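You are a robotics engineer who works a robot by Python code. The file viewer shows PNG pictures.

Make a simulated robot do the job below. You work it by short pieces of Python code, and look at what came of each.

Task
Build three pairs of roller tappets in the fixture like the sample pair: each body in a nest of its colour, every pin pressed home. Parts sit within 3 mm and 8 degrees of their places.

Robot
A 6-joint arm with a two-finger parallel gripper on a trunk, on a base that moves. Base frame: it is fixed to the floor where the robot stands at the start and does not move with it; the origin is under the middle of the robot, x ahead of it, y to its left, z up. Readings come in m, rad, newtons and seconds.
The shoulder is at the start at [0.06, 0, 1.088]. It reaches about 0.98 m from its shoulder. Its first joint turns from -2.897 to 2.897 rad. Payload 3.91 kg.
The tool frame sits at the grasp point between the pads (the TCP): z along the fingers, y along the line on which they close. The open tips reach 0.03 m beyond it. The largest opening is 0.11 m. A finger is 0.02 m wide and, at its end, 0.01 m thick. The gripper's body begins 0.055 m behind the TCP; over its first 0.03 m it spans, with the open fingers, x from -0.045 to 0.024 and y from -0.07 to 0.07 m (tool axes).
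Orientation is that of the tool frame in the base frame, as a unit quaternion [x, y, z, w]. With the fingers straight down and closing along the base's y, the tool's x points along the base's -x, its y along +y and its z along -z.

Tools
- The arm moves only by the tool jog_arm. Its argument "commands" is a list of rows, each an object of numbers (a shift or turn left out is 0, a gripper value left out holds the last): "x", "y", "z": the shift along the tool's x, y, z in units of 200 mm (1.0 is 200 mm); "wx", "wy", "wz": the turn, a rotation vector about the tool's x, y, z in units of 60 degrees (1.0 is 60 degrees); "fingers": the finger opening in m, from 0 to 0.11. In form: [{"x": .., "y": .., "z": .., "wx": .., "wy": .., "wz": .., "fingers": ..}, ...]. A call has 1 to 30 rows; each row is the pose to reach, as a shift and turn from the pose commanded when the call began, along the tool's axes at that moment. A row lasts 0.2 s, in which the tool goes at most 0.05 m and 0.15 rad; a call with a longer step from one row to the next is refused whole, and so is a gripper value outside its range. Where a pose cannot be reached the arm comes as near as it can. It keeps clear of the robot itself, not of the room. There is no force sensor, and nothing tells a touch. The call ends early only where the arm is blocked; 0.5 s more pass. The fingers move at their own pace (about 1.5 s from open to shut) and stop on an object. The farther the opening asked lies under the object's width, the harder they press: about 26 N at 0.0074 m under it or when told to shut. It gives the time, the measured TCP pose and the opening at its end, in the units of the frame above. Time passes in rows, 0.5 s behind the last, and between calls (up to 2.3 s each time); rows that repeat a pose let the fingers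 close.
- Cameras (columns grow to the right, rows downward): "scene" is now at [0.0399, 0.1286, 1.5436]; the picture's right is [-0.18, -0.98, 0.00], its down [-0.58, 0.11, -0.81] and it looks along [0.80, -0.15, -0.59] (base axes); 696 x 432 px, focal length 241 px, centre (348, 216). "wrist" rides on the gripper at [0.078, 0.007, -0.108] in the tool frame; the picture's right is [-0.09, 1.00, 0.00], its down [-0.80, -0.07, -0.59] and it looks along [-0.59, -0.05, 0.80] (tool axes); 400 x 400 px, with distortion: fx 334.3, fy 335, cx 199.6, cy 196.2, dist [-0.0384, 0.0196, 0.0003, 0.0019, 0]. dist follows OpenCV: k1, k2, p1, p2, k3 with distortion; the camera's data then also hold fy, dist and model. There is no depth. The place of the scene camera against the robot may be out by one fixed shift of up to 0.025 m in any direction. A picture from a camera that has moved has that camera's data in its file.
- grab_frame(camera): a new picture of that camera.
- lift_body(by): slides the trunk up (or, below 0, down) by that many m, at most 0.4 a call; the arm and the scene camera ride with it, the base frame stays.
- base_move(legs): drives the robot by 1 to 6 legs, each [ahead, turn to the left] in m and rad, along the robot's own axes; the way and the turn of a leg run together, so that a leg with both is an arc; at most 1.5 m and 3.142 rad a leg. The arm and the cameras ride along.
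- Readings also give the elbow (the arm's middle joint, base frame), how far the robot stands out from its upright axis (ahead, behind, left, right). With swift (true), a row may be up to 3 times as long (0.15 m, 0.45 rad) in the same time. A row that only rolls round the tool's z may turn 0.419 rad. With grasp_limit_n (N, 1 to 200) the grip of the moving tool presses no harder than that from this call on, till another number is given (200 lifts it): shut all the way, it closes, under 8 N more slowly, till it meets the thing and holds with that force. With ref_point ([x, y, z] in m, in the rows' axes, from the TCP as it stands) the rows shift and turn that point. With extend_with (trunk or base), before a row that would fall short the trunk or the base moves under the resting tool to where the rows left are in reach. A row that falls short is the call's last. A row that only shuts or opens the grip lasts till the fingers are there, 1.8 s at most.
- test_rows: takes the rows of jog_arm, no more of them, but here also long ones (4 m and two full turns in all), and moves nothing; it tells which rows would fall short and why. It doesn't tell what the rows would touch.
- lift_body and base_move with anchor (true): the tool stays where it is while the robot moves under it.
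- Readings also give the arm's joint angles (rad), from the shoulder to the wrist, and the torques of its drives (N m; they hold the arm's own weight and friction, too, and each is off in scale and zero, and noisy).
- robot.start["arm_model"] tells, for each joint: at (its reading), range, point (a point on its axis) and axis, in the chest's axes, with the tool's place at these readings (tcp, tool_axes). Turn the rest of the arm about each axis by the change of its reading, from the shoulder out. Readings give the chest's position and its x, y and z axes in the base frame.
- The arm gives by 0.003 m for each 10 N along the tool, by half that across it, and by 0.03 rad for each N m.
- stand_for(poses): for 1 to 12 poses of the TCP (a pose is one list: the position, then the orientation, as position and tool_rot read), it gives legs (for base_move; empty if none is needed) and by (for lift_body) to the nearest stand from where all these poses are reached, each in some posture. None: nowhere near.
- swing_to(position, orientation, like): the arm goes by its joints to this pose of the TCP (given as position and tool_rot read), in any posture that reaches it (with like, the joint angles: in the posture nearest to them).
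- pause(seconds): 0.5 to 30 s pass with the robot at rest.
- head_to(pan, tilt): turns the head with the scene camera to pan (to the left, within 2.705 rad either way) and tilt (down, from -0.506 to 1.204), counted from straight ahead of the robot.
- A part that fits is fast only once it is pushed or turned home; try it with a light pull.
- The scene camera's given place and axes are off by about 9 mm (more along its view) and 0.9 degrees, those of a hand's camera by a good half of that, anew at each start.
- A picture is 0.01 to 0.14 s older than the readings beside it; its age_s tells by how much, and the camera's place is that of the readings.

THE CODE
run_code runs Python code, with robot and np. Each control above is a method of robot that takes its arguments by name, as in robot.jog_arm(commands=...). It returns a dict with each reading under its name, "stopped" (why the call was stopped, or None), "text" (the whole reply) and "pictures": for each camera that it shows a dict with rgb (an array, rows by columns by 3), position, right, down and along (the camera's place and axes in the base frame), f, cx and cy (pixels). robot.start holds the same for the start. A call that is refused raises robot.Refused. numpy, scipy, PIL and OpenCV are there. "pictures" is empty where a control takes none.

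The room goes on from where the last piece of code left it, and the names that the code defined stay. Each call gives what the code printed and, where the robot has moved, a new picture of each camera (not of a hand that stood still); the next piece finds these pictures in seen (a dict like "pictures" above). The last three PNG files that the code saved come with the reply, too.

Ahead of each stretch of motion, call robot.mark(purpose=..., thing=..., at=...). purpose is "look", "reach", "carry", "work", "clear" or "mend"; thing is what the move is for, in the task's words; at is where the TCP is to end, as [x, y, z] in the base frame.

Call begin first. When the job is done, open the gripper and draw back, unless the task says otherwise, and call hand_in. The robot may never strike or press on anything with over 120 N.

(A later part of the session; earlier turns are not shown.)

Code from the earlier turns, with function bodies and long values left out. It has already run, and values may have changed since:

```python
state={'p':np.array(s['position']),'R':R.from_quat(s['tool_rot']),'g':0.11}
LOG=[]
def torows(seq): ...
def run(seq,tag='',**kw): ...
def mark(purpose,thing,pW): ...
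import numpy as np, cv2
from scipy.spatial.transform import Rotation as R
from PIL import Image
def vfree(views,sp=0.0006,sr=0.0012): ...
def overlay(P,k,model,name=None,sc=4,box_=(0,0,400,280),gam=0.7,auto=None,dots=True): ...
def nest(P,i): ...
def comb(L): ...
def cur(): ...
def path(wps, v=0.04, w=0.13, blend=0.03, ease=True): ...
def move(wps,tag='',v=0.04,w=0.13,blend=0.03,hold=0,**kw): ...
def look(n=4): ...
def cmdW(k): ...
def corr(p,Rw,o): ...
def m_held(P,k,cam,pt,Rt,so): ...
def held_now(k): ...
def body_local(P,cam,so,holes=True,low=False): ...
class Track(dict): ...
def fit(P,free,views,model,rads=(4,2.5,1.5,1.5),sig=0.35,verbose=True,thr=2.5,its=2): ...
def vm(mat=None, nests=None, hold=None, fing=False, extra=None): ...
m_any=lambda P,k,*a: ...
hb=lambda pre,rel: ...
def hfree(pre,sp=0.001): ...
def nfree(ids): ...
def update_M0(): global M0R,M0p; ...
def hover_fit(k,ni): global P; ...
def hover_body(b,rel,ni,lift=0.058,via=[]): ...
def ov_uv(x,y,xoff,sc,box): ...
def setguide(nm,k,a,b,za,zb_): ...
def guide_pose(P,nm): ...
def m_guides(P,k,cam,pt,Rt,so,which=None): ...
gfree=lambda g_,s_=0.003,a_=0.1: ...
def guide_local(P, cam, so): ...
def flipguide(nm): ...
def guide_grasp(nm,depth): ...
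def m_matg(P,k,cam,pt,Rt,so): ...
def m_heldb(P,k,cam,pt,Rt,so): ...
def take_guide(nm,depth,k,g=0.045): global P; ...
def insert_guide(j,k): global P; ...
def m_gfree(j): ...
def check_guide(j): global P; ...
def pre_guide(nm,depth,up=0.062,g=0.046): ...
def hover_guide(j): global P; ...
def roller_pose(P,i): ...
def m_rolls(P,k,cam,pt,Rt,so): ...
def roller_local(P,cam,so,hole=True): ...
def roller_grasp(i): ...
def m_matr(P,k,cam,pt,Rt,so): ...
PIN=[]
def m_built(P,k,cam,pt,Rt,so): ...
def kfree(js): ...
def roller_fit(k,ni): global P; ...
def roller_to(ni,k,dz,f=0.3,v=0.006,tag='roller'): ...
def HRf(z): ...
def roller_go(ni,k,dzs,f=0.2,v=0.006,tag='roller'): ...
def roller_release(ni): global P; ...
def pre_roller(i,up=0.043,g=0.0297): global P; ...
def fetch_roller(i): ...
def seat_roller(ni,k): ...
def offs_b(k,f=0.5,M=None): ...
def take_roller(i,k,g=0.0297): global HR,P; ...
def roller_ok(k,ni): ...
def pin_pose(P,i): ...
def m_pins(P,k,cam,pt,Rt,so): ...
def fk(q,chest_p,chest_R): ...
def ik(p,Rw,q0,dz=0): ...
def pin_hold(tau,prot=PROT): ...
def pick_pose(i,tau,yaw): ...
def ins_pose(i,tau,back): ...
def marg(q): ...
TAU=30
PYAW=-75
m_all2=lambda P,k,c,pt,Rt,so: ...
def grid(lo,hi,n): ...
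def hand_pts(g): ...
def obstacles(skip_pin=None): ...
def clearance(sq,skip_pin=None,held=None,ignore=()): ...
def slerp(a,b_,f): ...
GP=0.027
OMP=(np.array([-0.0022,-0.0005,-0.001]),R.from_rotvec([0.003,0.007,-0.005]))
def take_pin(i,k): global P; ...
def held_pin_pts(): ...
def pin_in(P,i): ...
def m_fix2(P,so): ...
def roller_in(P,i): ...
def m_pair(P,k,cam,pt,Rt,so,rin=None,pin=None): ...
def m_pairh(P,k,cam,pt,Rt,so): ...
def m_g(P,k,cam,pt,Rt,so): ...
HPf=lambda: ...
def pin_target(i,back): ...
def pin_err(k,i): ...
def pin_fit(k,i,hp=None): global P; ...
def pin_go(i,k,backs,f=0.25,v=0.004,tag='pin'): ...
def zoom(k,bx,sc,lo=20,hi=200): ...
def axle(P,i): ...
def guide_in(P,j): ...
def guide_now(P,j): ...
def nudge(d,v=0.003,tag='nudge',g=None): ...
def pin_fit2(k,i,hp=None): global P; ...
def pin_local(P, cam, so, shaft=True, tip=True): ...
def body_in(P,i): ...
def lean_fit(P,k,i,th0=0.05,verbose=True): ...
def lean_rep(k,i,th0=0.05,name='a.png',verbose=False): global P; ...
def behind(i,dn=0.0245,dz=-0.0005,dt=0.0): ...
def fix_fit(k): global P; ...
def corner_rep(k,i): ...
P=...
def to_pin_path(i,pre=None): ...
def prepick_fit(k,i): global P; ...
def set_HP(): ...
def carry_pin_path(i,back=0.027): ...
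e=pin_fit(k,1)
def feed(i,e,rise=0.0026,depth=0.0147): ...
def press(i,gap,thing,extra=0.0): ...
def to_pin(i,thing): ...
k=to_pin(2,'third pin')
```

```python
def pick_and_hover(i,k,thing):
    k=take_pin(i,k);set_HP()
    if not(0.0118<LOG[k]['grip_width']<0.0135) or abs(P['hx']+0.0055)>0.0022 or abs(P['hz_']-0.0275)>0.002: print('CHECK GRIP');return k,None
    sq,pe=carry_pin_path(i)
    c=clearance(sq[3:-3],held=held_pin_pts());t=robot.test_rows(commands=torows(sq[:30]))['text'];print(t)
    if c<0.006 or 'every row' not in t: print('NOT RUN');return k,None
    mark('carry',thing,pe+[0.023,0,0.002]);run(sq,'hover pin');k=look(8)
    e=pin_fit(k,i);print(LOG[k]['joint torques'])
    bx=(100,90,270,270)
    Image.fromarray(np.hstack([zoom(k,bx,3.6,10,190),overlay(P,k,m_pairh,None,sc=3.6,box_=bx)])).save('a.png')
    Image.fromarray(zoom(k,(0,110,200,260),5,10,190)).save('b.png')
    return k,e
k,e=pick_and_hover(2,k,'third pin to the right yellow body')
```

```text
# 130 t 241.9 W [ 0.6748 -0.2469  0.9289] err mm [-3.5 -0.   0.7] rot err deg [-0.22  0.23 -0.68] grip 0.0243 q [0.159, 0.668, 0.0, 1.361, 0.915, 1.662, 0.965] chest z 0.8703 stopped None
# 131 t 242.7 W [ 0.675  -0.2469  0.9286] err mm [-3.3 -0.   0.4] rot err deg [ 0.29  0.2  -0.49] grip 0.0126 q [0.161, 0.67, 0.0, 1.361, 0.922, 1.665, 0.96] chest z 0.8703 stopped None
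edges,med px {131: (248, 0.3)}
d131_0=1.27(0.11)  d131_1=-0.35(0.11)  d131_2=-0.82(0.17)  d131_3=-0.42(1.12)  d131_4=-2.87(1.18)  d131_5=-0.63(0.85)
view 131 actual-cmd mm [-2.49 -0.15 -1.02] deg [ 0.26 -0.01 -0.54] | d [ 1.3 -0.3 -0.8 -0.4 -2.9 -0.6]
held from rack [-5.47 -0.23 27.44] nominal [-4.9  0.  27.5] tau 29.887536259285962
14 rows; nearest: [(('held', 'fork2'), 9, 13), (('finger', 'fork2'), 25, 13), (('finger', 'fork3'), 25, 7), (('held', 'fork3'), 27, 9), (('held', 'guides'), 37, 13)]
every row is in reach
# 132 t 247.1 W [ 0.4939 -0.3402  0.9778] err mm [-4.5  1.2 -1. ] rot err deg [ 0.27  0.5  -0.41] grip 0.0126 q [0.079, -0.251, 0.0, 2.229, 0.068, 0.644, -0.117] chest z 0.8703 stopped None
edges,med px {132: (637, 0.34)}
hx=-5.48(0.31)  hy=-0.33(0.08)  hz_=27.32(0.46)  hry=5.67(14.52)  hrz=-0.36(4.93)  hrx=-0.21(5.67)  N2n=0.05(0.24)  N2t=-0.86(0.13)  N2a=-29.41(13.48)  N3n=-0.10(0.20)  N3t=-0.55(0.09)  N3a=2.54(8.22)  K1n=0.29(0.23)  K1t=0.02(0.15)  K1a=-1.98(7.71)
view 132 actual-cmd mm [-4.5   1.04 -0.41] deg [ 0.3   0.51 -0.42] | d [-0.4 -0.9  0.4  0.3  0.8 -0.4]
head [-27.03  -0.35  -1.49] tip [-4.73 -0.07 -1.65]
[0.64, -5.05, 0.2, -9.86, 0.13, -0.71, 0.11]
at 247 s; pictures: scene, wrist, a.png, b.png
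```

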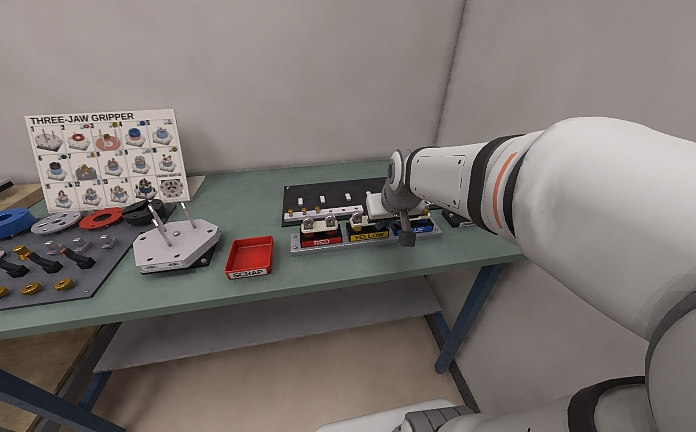

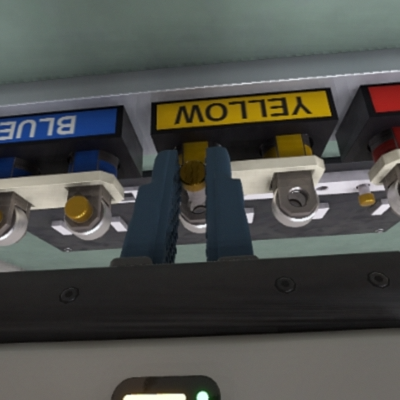

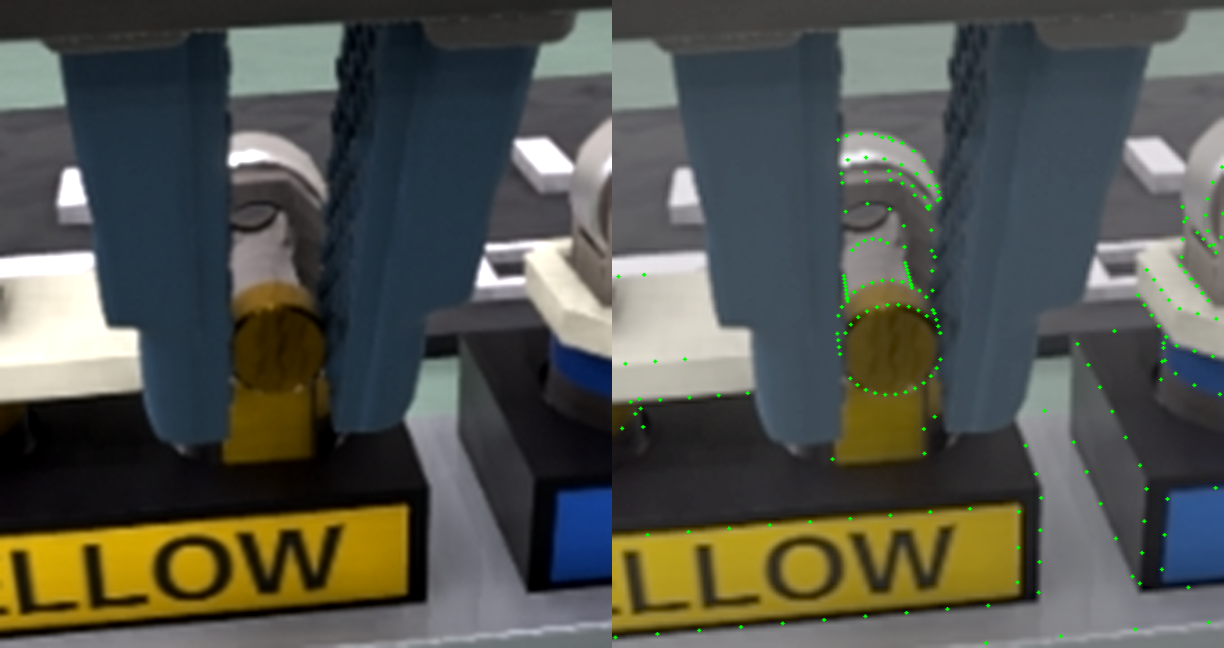

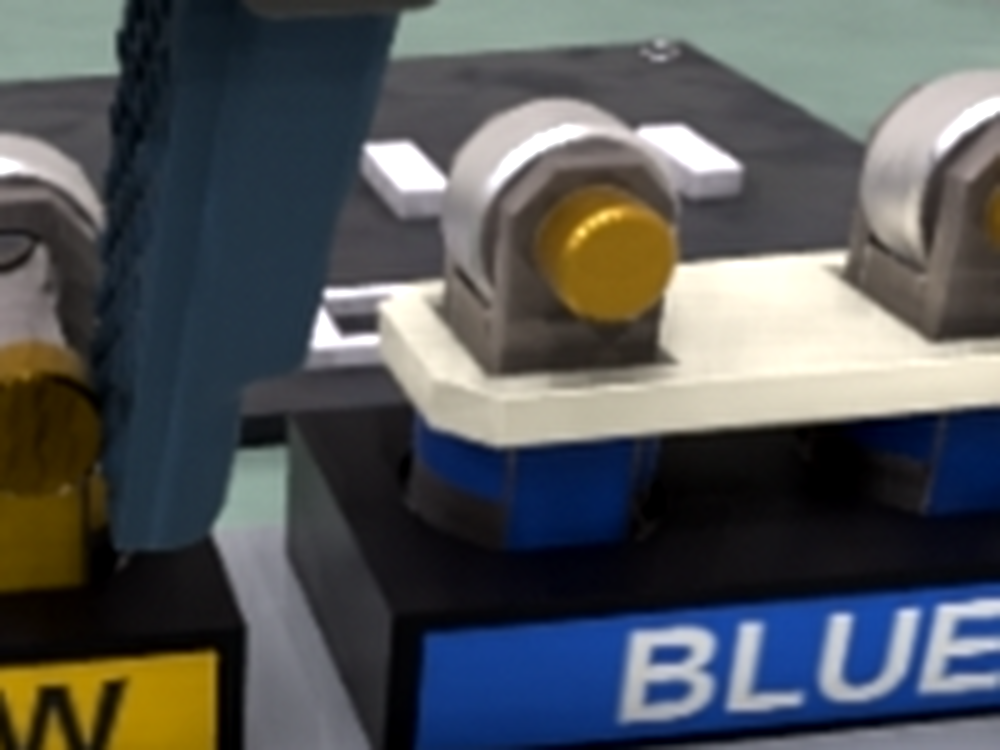

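```python
Q=fit(P,{**vfree([k],0.0008),**nfree([0,1]),**kfree([0]),'J1g':(0.0005,0.003),'J1t':(0,0.0003),'J1z':(0,0.0002)},[k],lambda P,k,c,pt,Rt,so:comb([m_pair(P,k,c,pt,Rt,so),m_held(P,k,c,pt,Rt,so)]),rads=(3,2,1.5,1.2))
p0,R0_=cur();mark('work','third pin into the fork',p0+[0.023,0,0.004])
k,r=nudge([0.004,0,0.0017],v=0.004);e=pin_fit(k,2);print(LOG[k]['joint torques'])
bx=(100,90,270,270)
Image.fromarray(np.hstack([zoom(k,bx,3.6,10,190),overlay(P,k,m_pairh,None,sc=3.6,box_=bx)])).save('a.png')
```

```text
edges,med px {132: (618, 0.31)}
N0n=0.48(0.27)  N0t=0.09(0.22)  N0a=11.04(9.65)  N1n=-0.46(0.22)  N1t=0.04(0.14)  N1a=1.75(9.17)  K0n=0.17(0.21)  K0t=0.21(0.16)  K0a=-4.82(7.03)  J1g=-0.58(0.45)  J1t=0.01(0.21)  J1z=0.09(0.17)
# 133 t 247.8 W [ 0.4982 -0.3411  0.9826] err mm [-4.3  0.4  2.1] rot err deg [ 0.36  0.37 -0.39] grip 0.0126 q [0.079, -0.243, 0.0, 2.213, 0.068, 0.651, -0.119] chest z 0.8703 stopped None
edges,med px {133: (655, 0.34)}
hx=-5.65(0.30)  hy=-0.22(0.08)  hz_=27.18(0.45)  hry=-18.36(6.79)  hrz=-0.21(4.78)  hrx=-0.12(5.64)  N2n=-0.01(0.22)  N2t=-0.66(0.12)  N2a=-12.86(12.74)  N3n=-0.09(0.18)  N3t=-0.63(0.09)  N3a=0.69(7.98)  K1n=0.36(0.20)  K1t=-0.05(0.15)  K1a=3.12(7.18)
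view 133 actual-cmd mm [-4.01  0.33  0.8 ] deg [ 0.32  0.47 -0.46] | d [-0.4 -0.3 -0.5 -0.6  0.9 -0.3]
head [-22.39  -0.81   1.64] tip [-0.09 -0.74  2.04]
[-0.1, -4.27, 0.11, -10.06, 0.08, -0.61, 0.11]
at 248 s; pictures: scene, wrist, a.png
```

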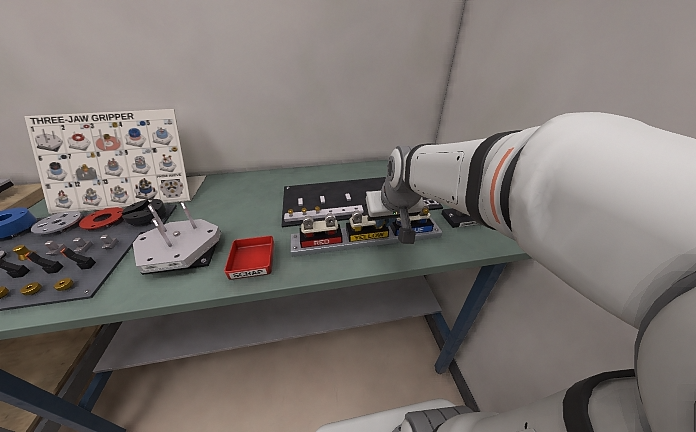

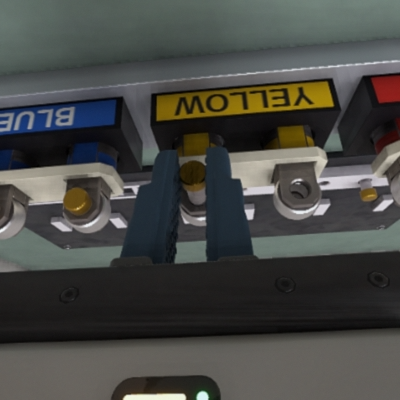

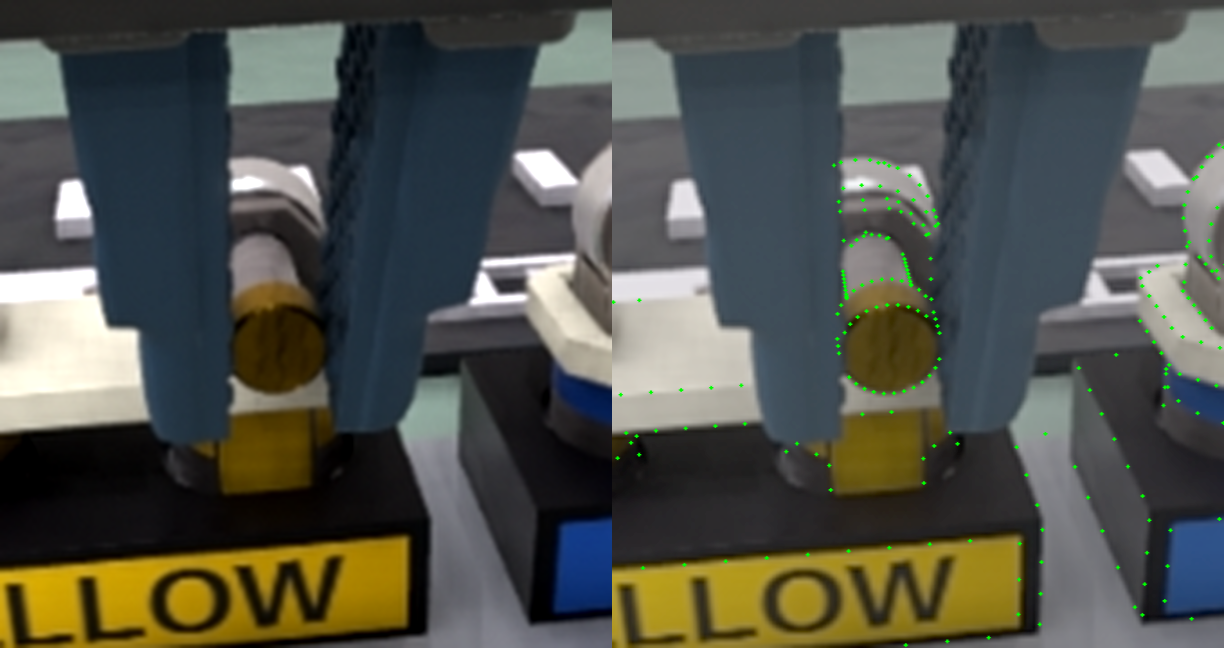

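```python
p0,R0_=cur()
move([(p0+[0.003,0.0006,-0.0007],R0_,None,0.003),(p0+[0.009,0.0006,0.0007],R0_,None,0.003),(p0+[0.0195,0.0006,0.0006],R0_,None,0.004)],'feed pin',blend=0);k=look(8);lean_rep(k,2)
```

```text
# 134 t 249.6 W [ 0.5175 -0.339   0.9826] err mm [-4.5  1.9  1.5] rot err deg [ 0.25  0.65 -0.67] grip 0.0125 q [0.068, -0.194, 0.0, 2.169, 0.056, 0.651, -0.098] chest z 0.8704 stopped None
view 134 actual-cmd mm [-6.03  1.23  0.74] deg [ 0.25  0.67 -0.58] | d [-1.3 -0.4 -0.3  0.4 -0.1  0. ]
134 tcp [ 515.9 -339.6  981.8] head rel. mouth in body axes [-8.3 -0.1 -0.4] tip [14.   0.3 -0.5] lean deg [3.2 1.8] torques [-1.16, -4.82, -0.49, -11.75, 0.25, -1.81, 0.13]
at 250 s; pictures: scene, wrist, a.png
```

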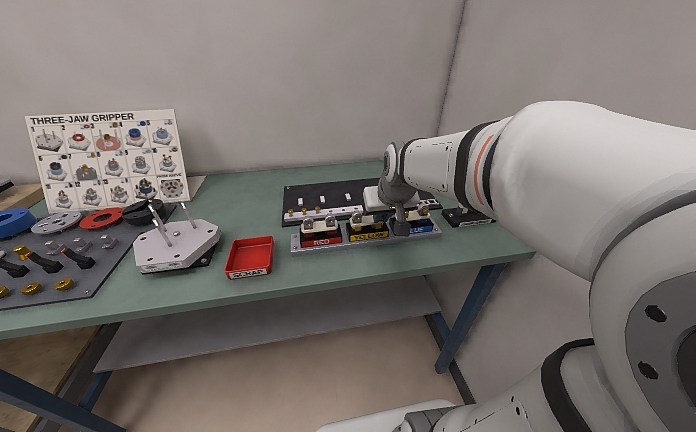

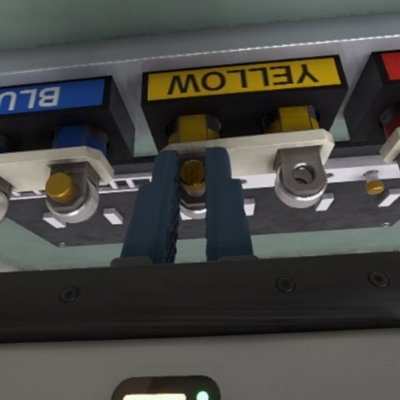

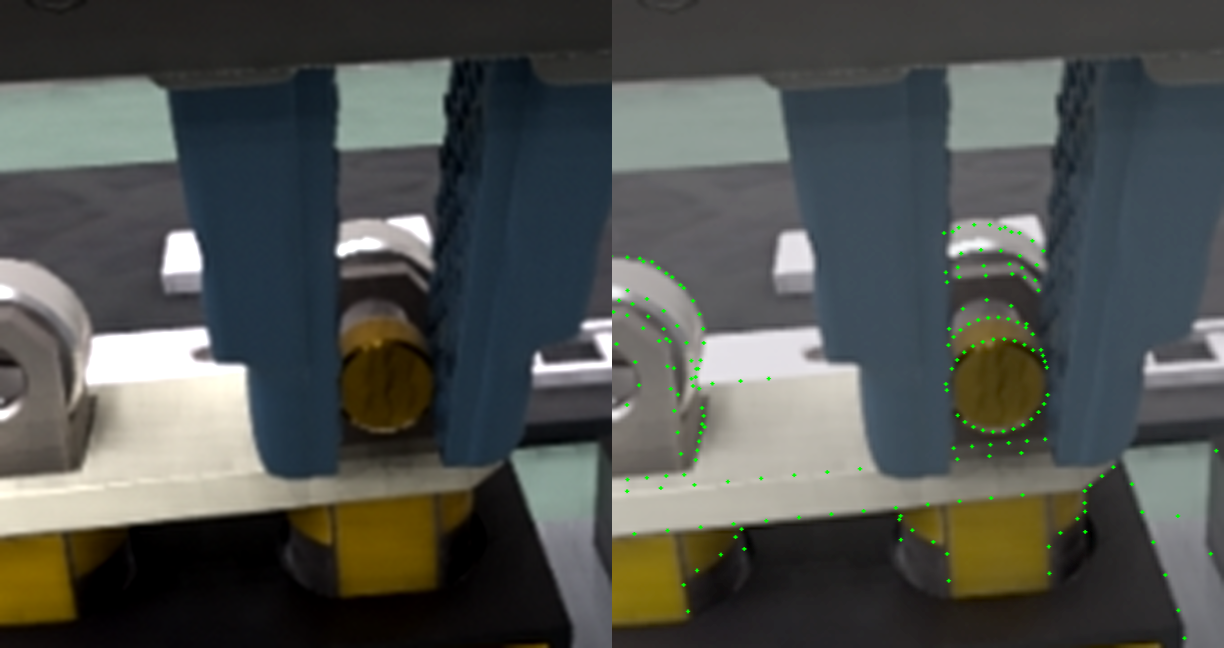

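```python
k=press(2,0.0083,'press the pin of the right yellow body home')
Image.fromarray(np.hstack([zoom(k-1,(100,70,340,280),2.6,10,190),zoom(k,(100,70,340,280),2.6,10,190)])).save('a.png')
```

```text
# 135 t 251.7 W [ 0.4964 -0.3402  0.9829] err mm [-3.2  0.7  1.1] rot err deg [ 0.02  0.27 -0.54] grip 0.0 q [0.068, -0.248, 0.0, 2.211, 0.042, 0.667, -0.091] chest z 0.8703 stopped None
view 135 actual-cmd mm [-4.4   1.3   0.48] deg [-0.03  0.13 -0.5 ] | d [-1.1  0.5 -0.3  0.  -1.4  0.4]
corner rel. upright mouth [-21.4   0.2   1.5] torques [0.13, -4.61, -0.45, -9.85, 0.02, -0.6, 0.13]
# 136 t 253.2 W [ 0.513  -0.3402  0.9837] err mm [-13.2   0.5   2.3] rot err deg [-0.11  1.6  -0.51] grip 0.0 q [0.065, -0.188, 0.0, 2.154, 0.037, 0.691, -0.084] chest z 0.8696 stopped None
view 136 actual-cmd mm [-15.05   0.74   2.04] deg [-0.06  1.58 -0.46] | d [-1.4  0.2 -0.1 -0.2 -0.7  0.4]
corner rel. upright mouth [-5.9 -0.1  2.1] torques [-1.29, -3.23, -0.48, -17.52, 0.3, -6.22, 0.12]
at 253 s; pictures: scene, wrist, a.png
```

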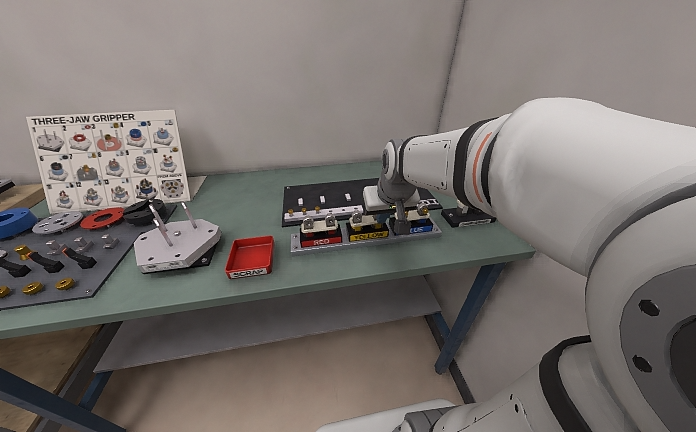

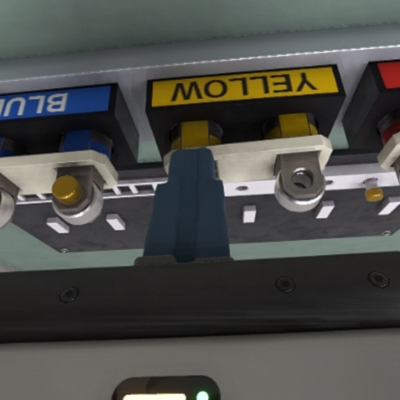

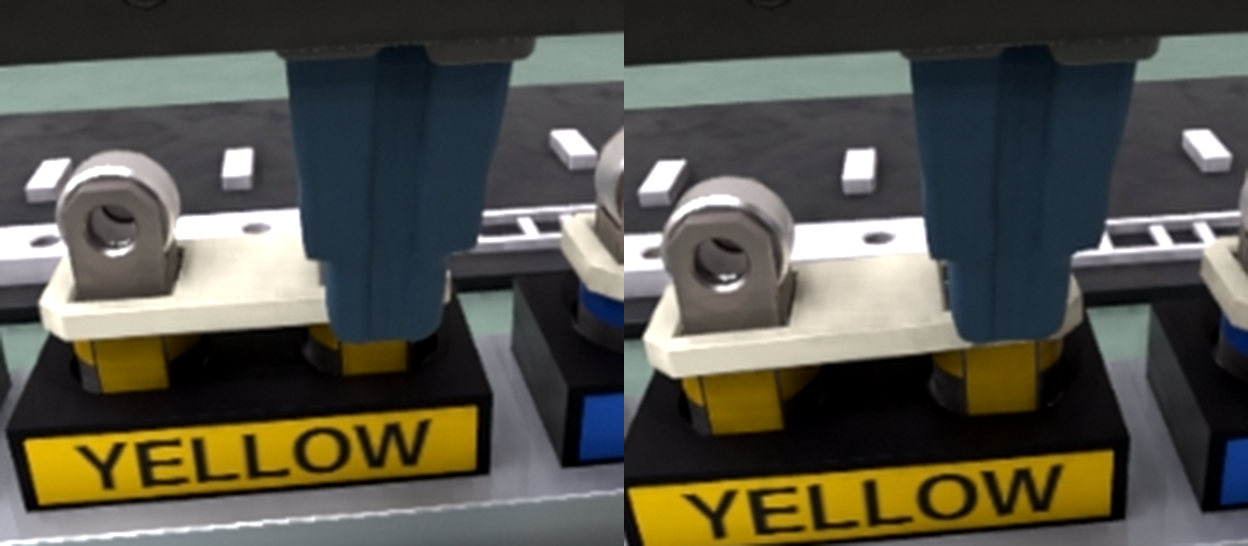

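```python
k=to_pin(3,'fourth pin')
```

```text
17 rows; nearest: [(('finger', 'fork2'), 22, 0), (('finger', 'fork3'), 24, 5), (('finger', 'prack'), 27, 16), (('finger', 'pin4'), 31, 16), (('finger', 'mat'), 38, 16)]
every row is in reach
# 137 t 257.6 W [ 0.6765 -0.2067  0.9485] err mm [-1.6 -0.1 -1.2] rot err deg [ 0.11  0.24 -0.42] grip 0.027 q [0.096, 0.641, 0.0, 1.351, 0.948, 1.641, 1.03] chest z 0.8704 stopped None
edges,med px {137: (224, 0.2)}
I3n=670.37(0.11)  I3t=-186.52(0.12)
view 137 actual-cmd mm [-1.31 -0.44 -0.66] deg [ 0.01  0.19 -0.28] | d [-0.4 -0.8  0.3 -0.7 -0.5  1. ]
at 258 s; pictures: scene, wrist, a.png
```

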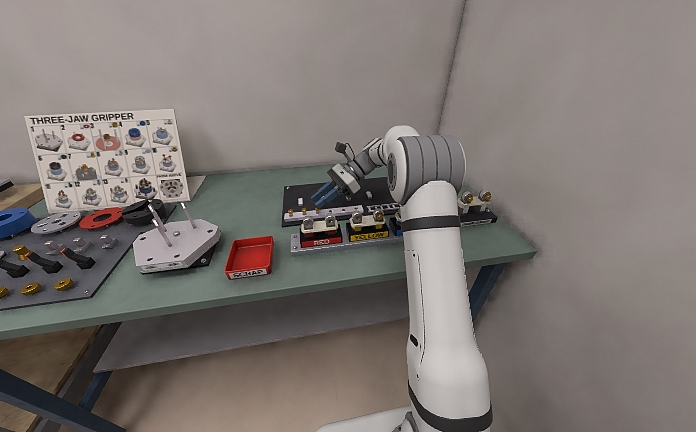

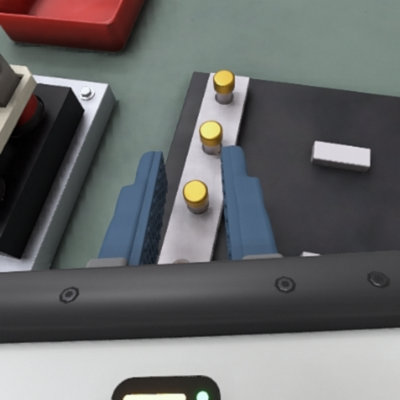

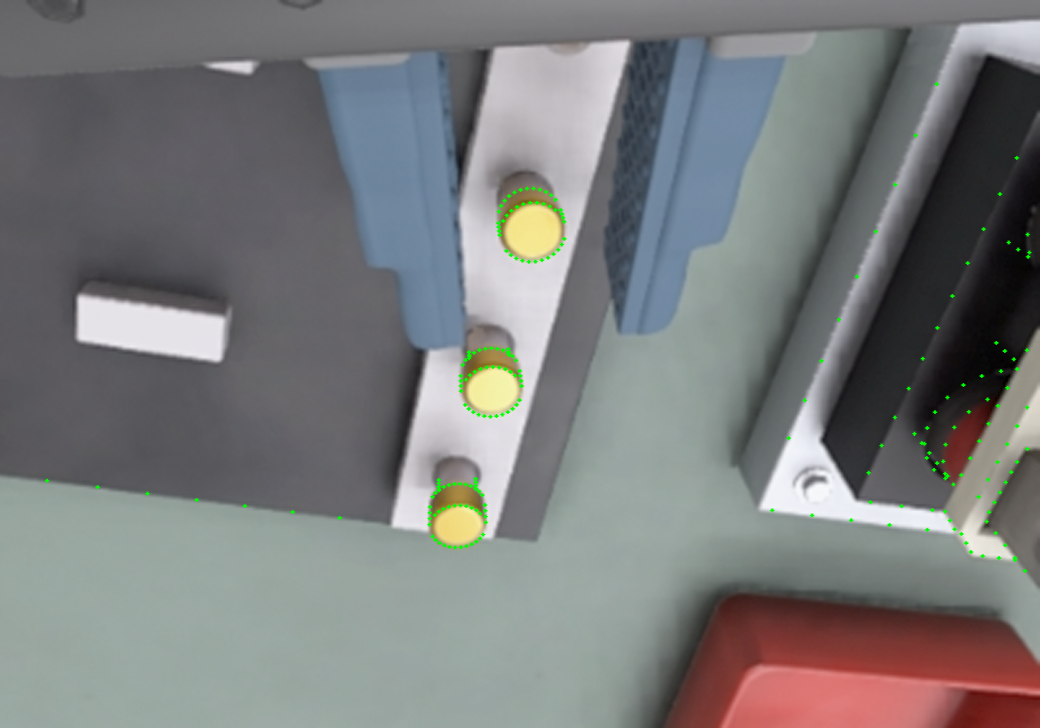

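```python
OMI=(np.array([-0.0043,0.0010,0.0007]),R.from_rotvec([0.15,0.5,-0.4],degrees=True))
k,e=pick_and_hover(3,k,'fourth pin to the left yellow body')
def gap_fit(k,i,held=True):
    j=i//2;ids=[2*j,2*j+1]
    Q=fit(P,{**vfree([k],0.0008),**nfree(ids),**kfree([j]),'J%dg'%i:(0.0005,0.003),'J%dt'%i:(0,0.0003),'J%dz'%i:(0,0.0002)},[k],m_pairh if held else m_pair,rads=(3,2,1.5,1.2));return Q
Q=gap_fit(k,2)
```

```text
# 138 t 258.9 W [ 0.6752 -0.2065  0.9267] err mm [-2.2  0.1 -0.8] rot err deg [-0.06  0.51 -0.34] grip 0.0241 q [0.096, 0.66, 0.0, 1.381, 0.946, 1.618, 0.997] chest z 0.8704 stopped None
# 139 t 259.7 W [ 0.6754 -0.2066  0.9263] err mm [-2.   0.1 -1.2] rot err deg [ 0.01  0.58 -0.32] grip 0.0126 q [0.096, 0.66, 0.0, 1.379, 0.946, 1.618, 0.997] chest z 0.8704 stopped None
edges,med px {139: (155, 0.26)}
d139_0=0.37(0.12)  d139_1=-0.78(0.13)  d139_2=0.36(0.19)  d139_3=-0.64(1.40)  d139_4=-2.06(1.38)  d139_5=1.55(1.05)
view 139 actual-cmd mm [-1.76 -0.71 -0.18] deg [-0.05  0.45 -0.24] | d [ 0.4 -0.8  0.4 -0.6 -2.1  1.5]
held from rack [-5.28  0.37 27.93] nominal [-4.9  0.  27.5] tau 30.04401538169511
14 rows; nearest: [(('held', 'fork3'), 10, 13), (('finger', 'fork3'), 25, 9), (('finger', 'fork4'), 31, 7), (('held', 'fork4'), 34, 8), (('finger', 'fork2'), 35, 13)]
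every row is in reach
# 140 t 264.0 W [ 0.4952 -0.2829  0.9814] err mm [-2.2  2.3  1.6] rot err deg [-0.06  0.67 -0.48] grip 0.0126 q [-0.12, -0.251, 0.0, 2.222, -0.105, 0.654, 0.187] chest z 0.8704 stopped None
edges,med px {140: (606, 0.32)}
hx=-5.73(0.31)  hy=-0.18(0.08)  hz_=27.66(0.45)  hry=-4.62(6.82)  hrz=0.38(4.88)  hrx=0.22(5.66)  N3n=-0.19(0.23)  N3t=-0.48(0.14)  N3a=-14.96(13.48)  N2n=-0.20(0.19)  N2t=-0.11(0.14)  N2a=-12.07(9.18)  K1n=0.00(0.21)  K1t=0.37(0.19)  K1a=3.08(6.99)
view 140 actual-cmd mm [-3.47  2.17  0.76] deg [-0.08  0.66 -0.54] | d [-0.7 -0.6 -0.3  0.3  0.8 -0.4]
head [-26.59   0.64   0.46] tip [-4.29  0.77  0.52]
[0.71, -5.07, -0.26, -9.42, -0.01, -0.75, 0.08]
edges,med px {140: (606, 0.32)}
N2n=-0.36(0.23)  N2t=-0.06(0.14)  N2a=-11.29(12.36)  N3n=-0.18(0.23)  N3t=-0.51(0.15)  N3a=-15.51(13.83)  K1n=0.09(0.23)  K1t=0.35(0.19)  K1a=4.63(7.19)  J2g=-0.15(0.48)  J2t=-0.04(0.20)  J2z=0.12(0.17)
at 264 s; pictures: scene, wrist, a.png, b.png
```

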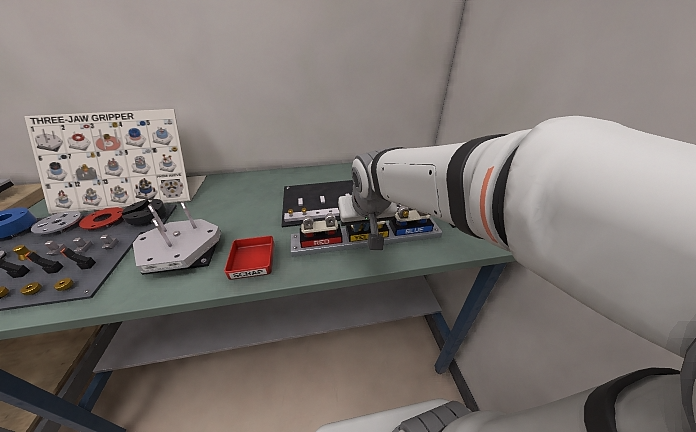

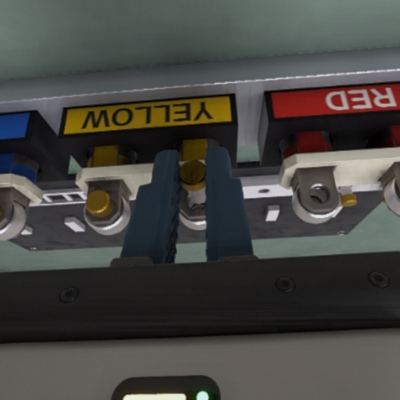

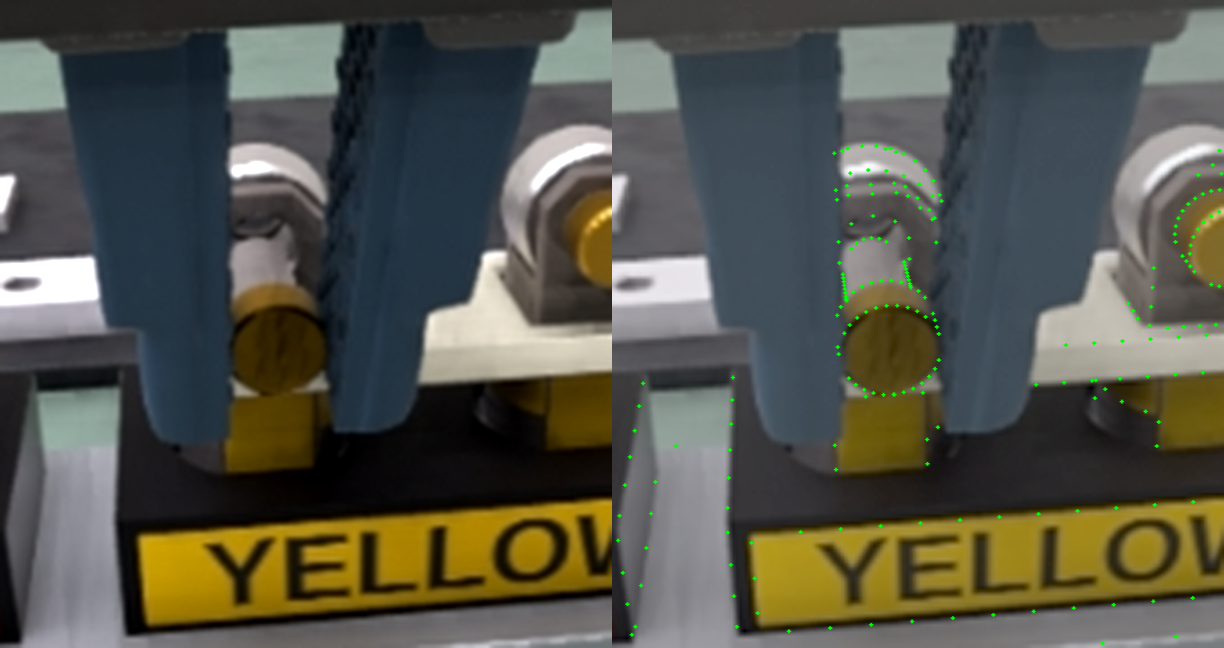

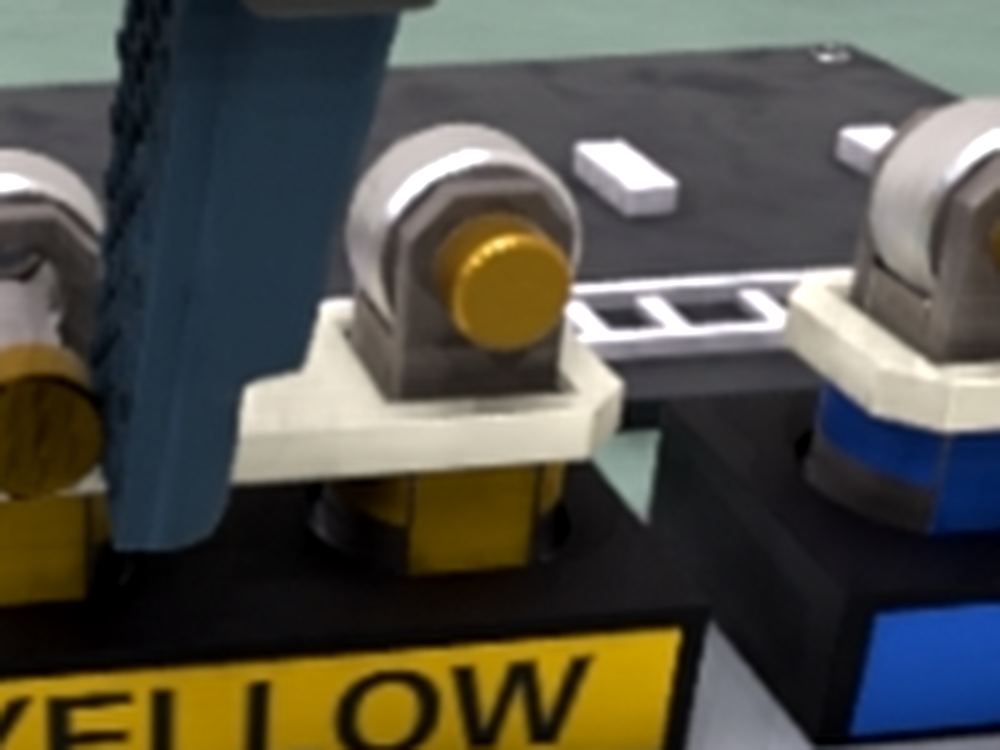

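```python
e2=(e[0]*[1,0.3,1],e[1]*[1,0.3,1]);k=feed(3,e2,rise=0.0024)
```

```text
# 141 t 265.9 W [ 0.5177 -0.2847  0.9827] err mm [-2.7  0.9  0.9] rot err deg [-0.01  0.78 -0.59] grip 0.0126 q [-0.11, -0.194, 0.0, 2.166, -0.094, 0.658, 0.169] chest z 0.8704 stopped None
view 141 actual-cmd mm [-4.27  1.5   1.18] deg [-0.04  0.79 -0.55] | d [-1.6 -0.1  0.   0.1  0.5 -0.1]
141 tcp [ 516.1 -284.1  983. ] head rel. mouth in body axes [-8.2 -0.5  0.3] tip [14.1 -0.6 -1. ] lean deg [ 3.1 -0.6] torques [0.2, -5.64, 0.03, -10.74, -0.28, -1.39, 0.1]
at 267 s; pictures: scene, wrist, a.png
```

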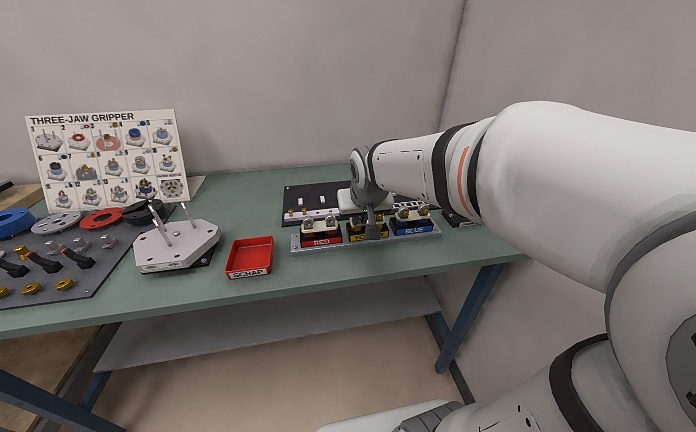

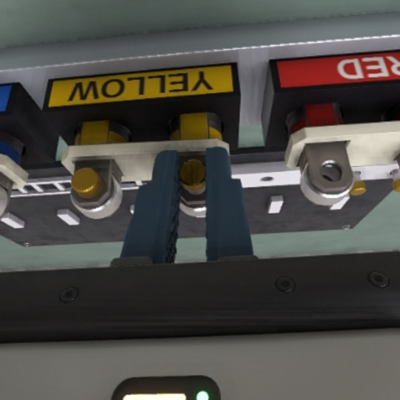

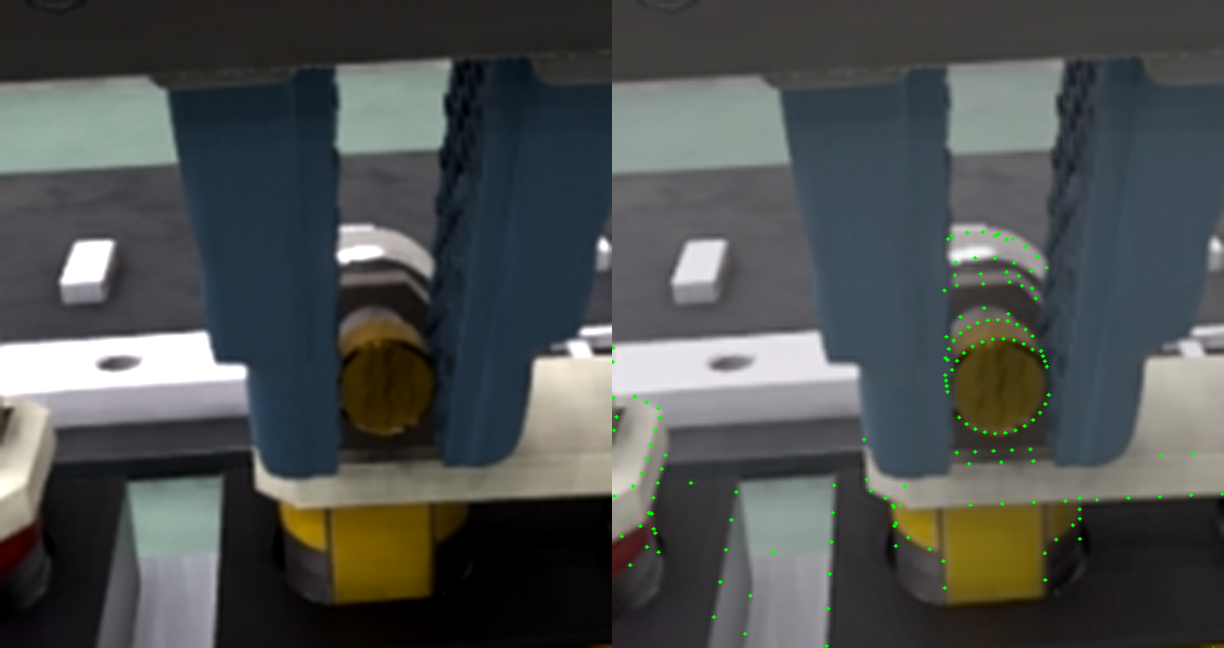

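```python
k=press(3,0.0082,'press the pin of the left yellow body home')
Image.fromarray(np.hstack([zoom(k-1,(60,70,300,280),2.6,10,190),zoom(k,(60,70,300,280),2.6,10,190)])).save('a.png')
```

```text
# 142 t 269.3 W [ 0.498  -0.2831  0.9844] err mm [-1.7  1.5  2.6] rot err deg [ 0.23  0.69 -0.14] grip 0.0 q [-0.113, -0.239, 0.0, 2.199, -0.087, 0.681, 0.168] chest z 0.8703 stopped None
view 142 actual-cmd mm [-3.25  0.92  1.37] deg [ 0.24  0.63 -0.19] | d [-1.5 -0.5 -0.5  0.1 -0.4  0.1]
corner rel. upright mouth [-20.3   0.1   2.2] torques [-0.19, -4.97, -1.0, -9.2, -0.07, -0.64, 0.07]
# 143 t 271.1 W [ 0.5122 -0.2823  0.9842] err mm [-14.2   2.1   2.8] rot err deg [ 0.16  2.03 -0.34] grip 0.0 q [-0.11, -0.18, 0.0, 2.143, -0.08, 0.705, 0.161] chest z 0.8696 stopped None
view 143 actual-cmd mm [-14.65   1.69   2.5 ] deg [ 0.19  1.95 -0.26] | d [-0.3 -0.3 -0.1  0.2 -1.2  0.9]
corner rel. upright mouth [-5.7  1.   2.4] torques [1.25, -2.04, -0.12, -17.87, -0.67, -6.68, 0.01]
at 272 s; pictures: scene, wrist, a.png
```

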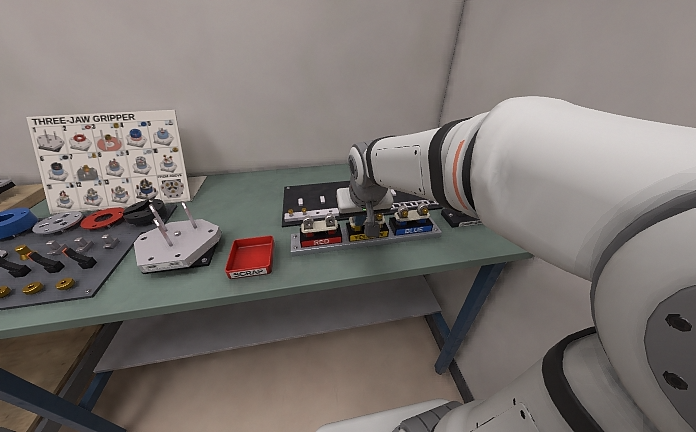

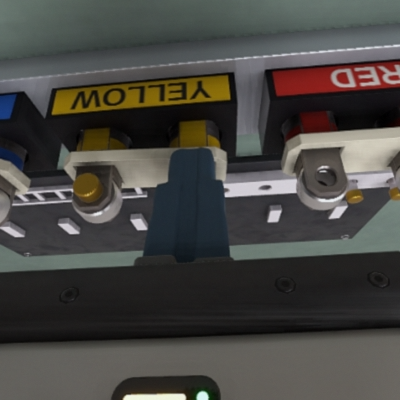

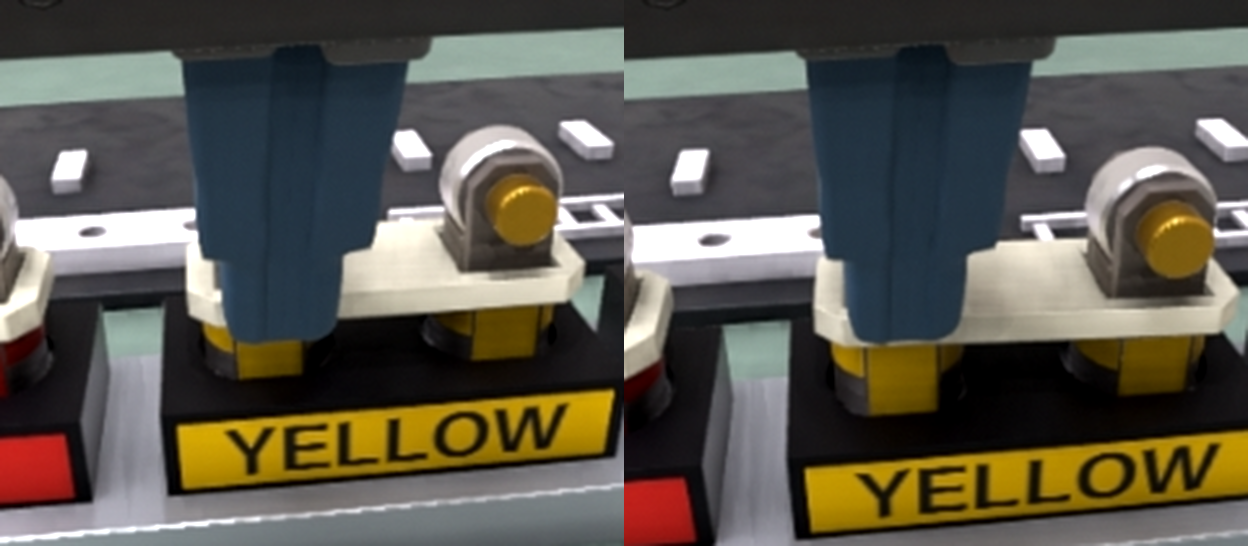

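```python
k=to_pin(4,'fifth pin')
```

```text
17 rows; nearest: [(('finger', 'fork3'), 22, 0), (('finger', 'fork4'), 26, 6), (('finger', 'prack'), 27, 16), (('finger', 'pin5'), 31, 16), (('finger', 'fork2'), 37, 0)]
every row is in reach
# 144 t 279.0 W [ 0.677  -0.1669  0.9486] err mm [-1.2 -0.4 -1.1] rot err deg [ 0.19  0.53 -0.45] grip 0.0272 q [0.031, 0.637, 0.0, 1.361, 0.979, 1.588, 1.061] chest z 0.8712 stopped None
edges,med px {144: (124, 0.21)}
I4n=670.30(0.12)  I4t=-146.48(0.12)
view 144 actual-cmd mm [-0.75 -0.27 -2.02] deg [ 0.11  0.5  -0.43] | d [ 0.7 -0.5 -0.2 -0.3 -0.3  0.5]
at 279 s; pictures: scene, wrist, a.png
```

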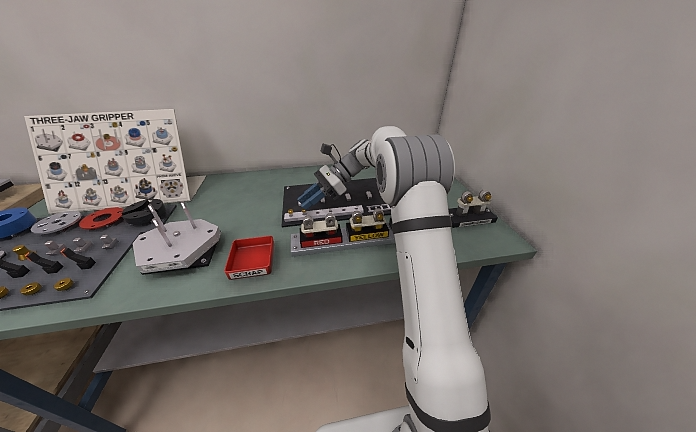

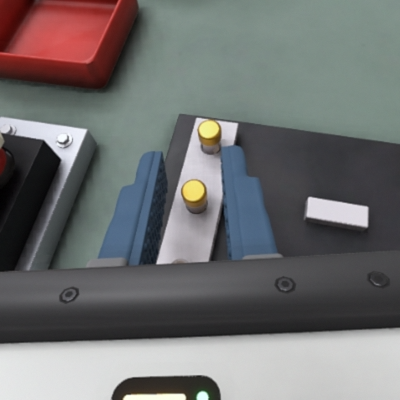

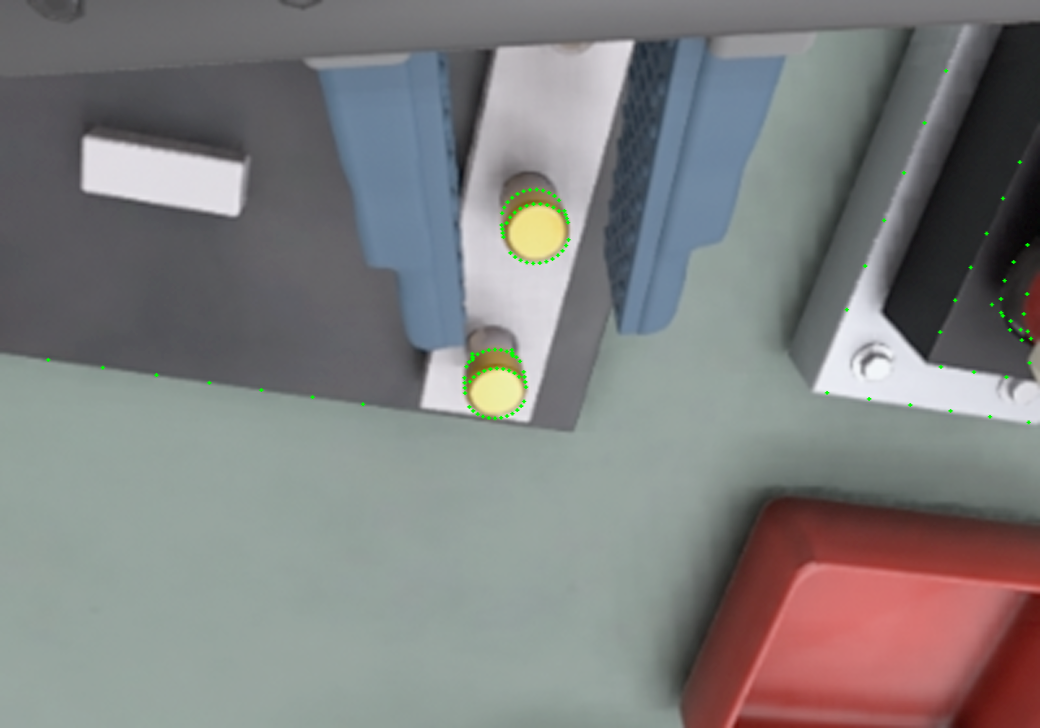

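```python
OMI=(np.array([-0.0036,0.0016,0.0008]),R.from_rotvec([0.05,0.6,-0.45],degrees=True))
k,e=pick_and_hover(4,k,'fifth pin to the right red body')
if e is not None: Q=gap_fit(k,3)
```

```text
# 145 t 280.3 W [ 0.6757 -0.167   0.9284] err mm [-1.2 -0.3 -0.1] rot err deg [ 0.04  0.57 -0.67] grip 0.0239 q [0.033, 0.651, 0.0, 1.395, 0.977, 1.564, 1.021] chest z 0.8712 stopped None
# 146 t 281.0 W [ 0.675  -0.1666  0.9286] err mm [-2.   0.1  0.1] rot err deg [ 0.    0.52 -0.39] grip 0.0124 q [0.031, 0.653, 0.0, 1.389, 0.976, 1.567, 1.023] chest z 0.8711 stopped None
edges,med px {146: (64, 0.18)}
d146_0=0.47(0.14)  d146_1=-0.90(0.24)  d146_2=-0.44(0.29)  d146_3=-1.19(1.73)  d146_4=-0.41(1.65)  d146_5=0.41(1.39)
view 146 actual-cmd mm [-0.73 -0.76 -0.77] deg [-0.04  0.51 -0.34] | d [ 0.5 -0.9 -0.4 -1.2 -0.4  0.4]
held from rack [-5.45 -0.23 28.42] nominal [-4.9  0.  27.5] tau 30.153552076262006
14 rows; nearest: [(('held', 'fork4'), 9, 13), (('finger', 'fork4'), 24, 8), (('finger', 'fork5'), 31, 8), (('held', 'fork5'), 32, 9), (('held', 'guides'), 37, 13)]
every row is in reach
# 147 t 285.5 W [ 0.4955 -0.2159  0.9802] err mm [-2.4  0.4  0.2] rot err deg [ 0.38  0.42 -0.52] grip 0.0124 q [-0.337, -0.209, 0.0, 2.19, -0.264, 0.674, 0.504] chest z 0.8711 stopped None
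edges,med px {147: (573, 0.34)}
hx=-5.74(0.30)  hy=-0.18(0.08)  hz_=28.12(0.45)  hry=-0.81(6.89)  hrz=1.12(4.82)  hrx=0.65(5.64)  N4n=0.01(0.24)  N4t=0.04(0.13)  N4a=-14.35(13.70)  N5n=-0.18(0.21)  N5t=-0.46(0.11)  N5a=6.37(8.38)  K2n=-0.23(0.21)  K2t=0.10(0.15)  K2a=2.47(7.05)
view 147 actual-cmd mm [-2.26  1.26 -0.16] deg [ 0.34  0.5  -0.44] | d [ 0.2 -0.3 -0.7 -0.4  1.3  1. ]
head [-24.74  -0.72  -0.53] tip [-2.44 -0.59 -0.41]
[0.03, -5.96, 0.03, -10.0, -0.23, -0.62, 0.13]
edges,med px {147: (562, 0.31)}
N2n=-0.47(0.27)  N2t=-0.10(0.21)  N2a=2.71(9.34)  N3n=-0.58(0.21)  N3t=-0.03(0.13)  N3a=-9.56(8.62)  K1n=0.27(0.22)  K1t=0.16(0.15)  K1a=-7.62(7.21)  J3g=-0.37(0.45)  J3t=0.06(0.22)  J3z=0.05(0.17)
at 285 s; pictures: scene, wrist, a.png, b.png
```

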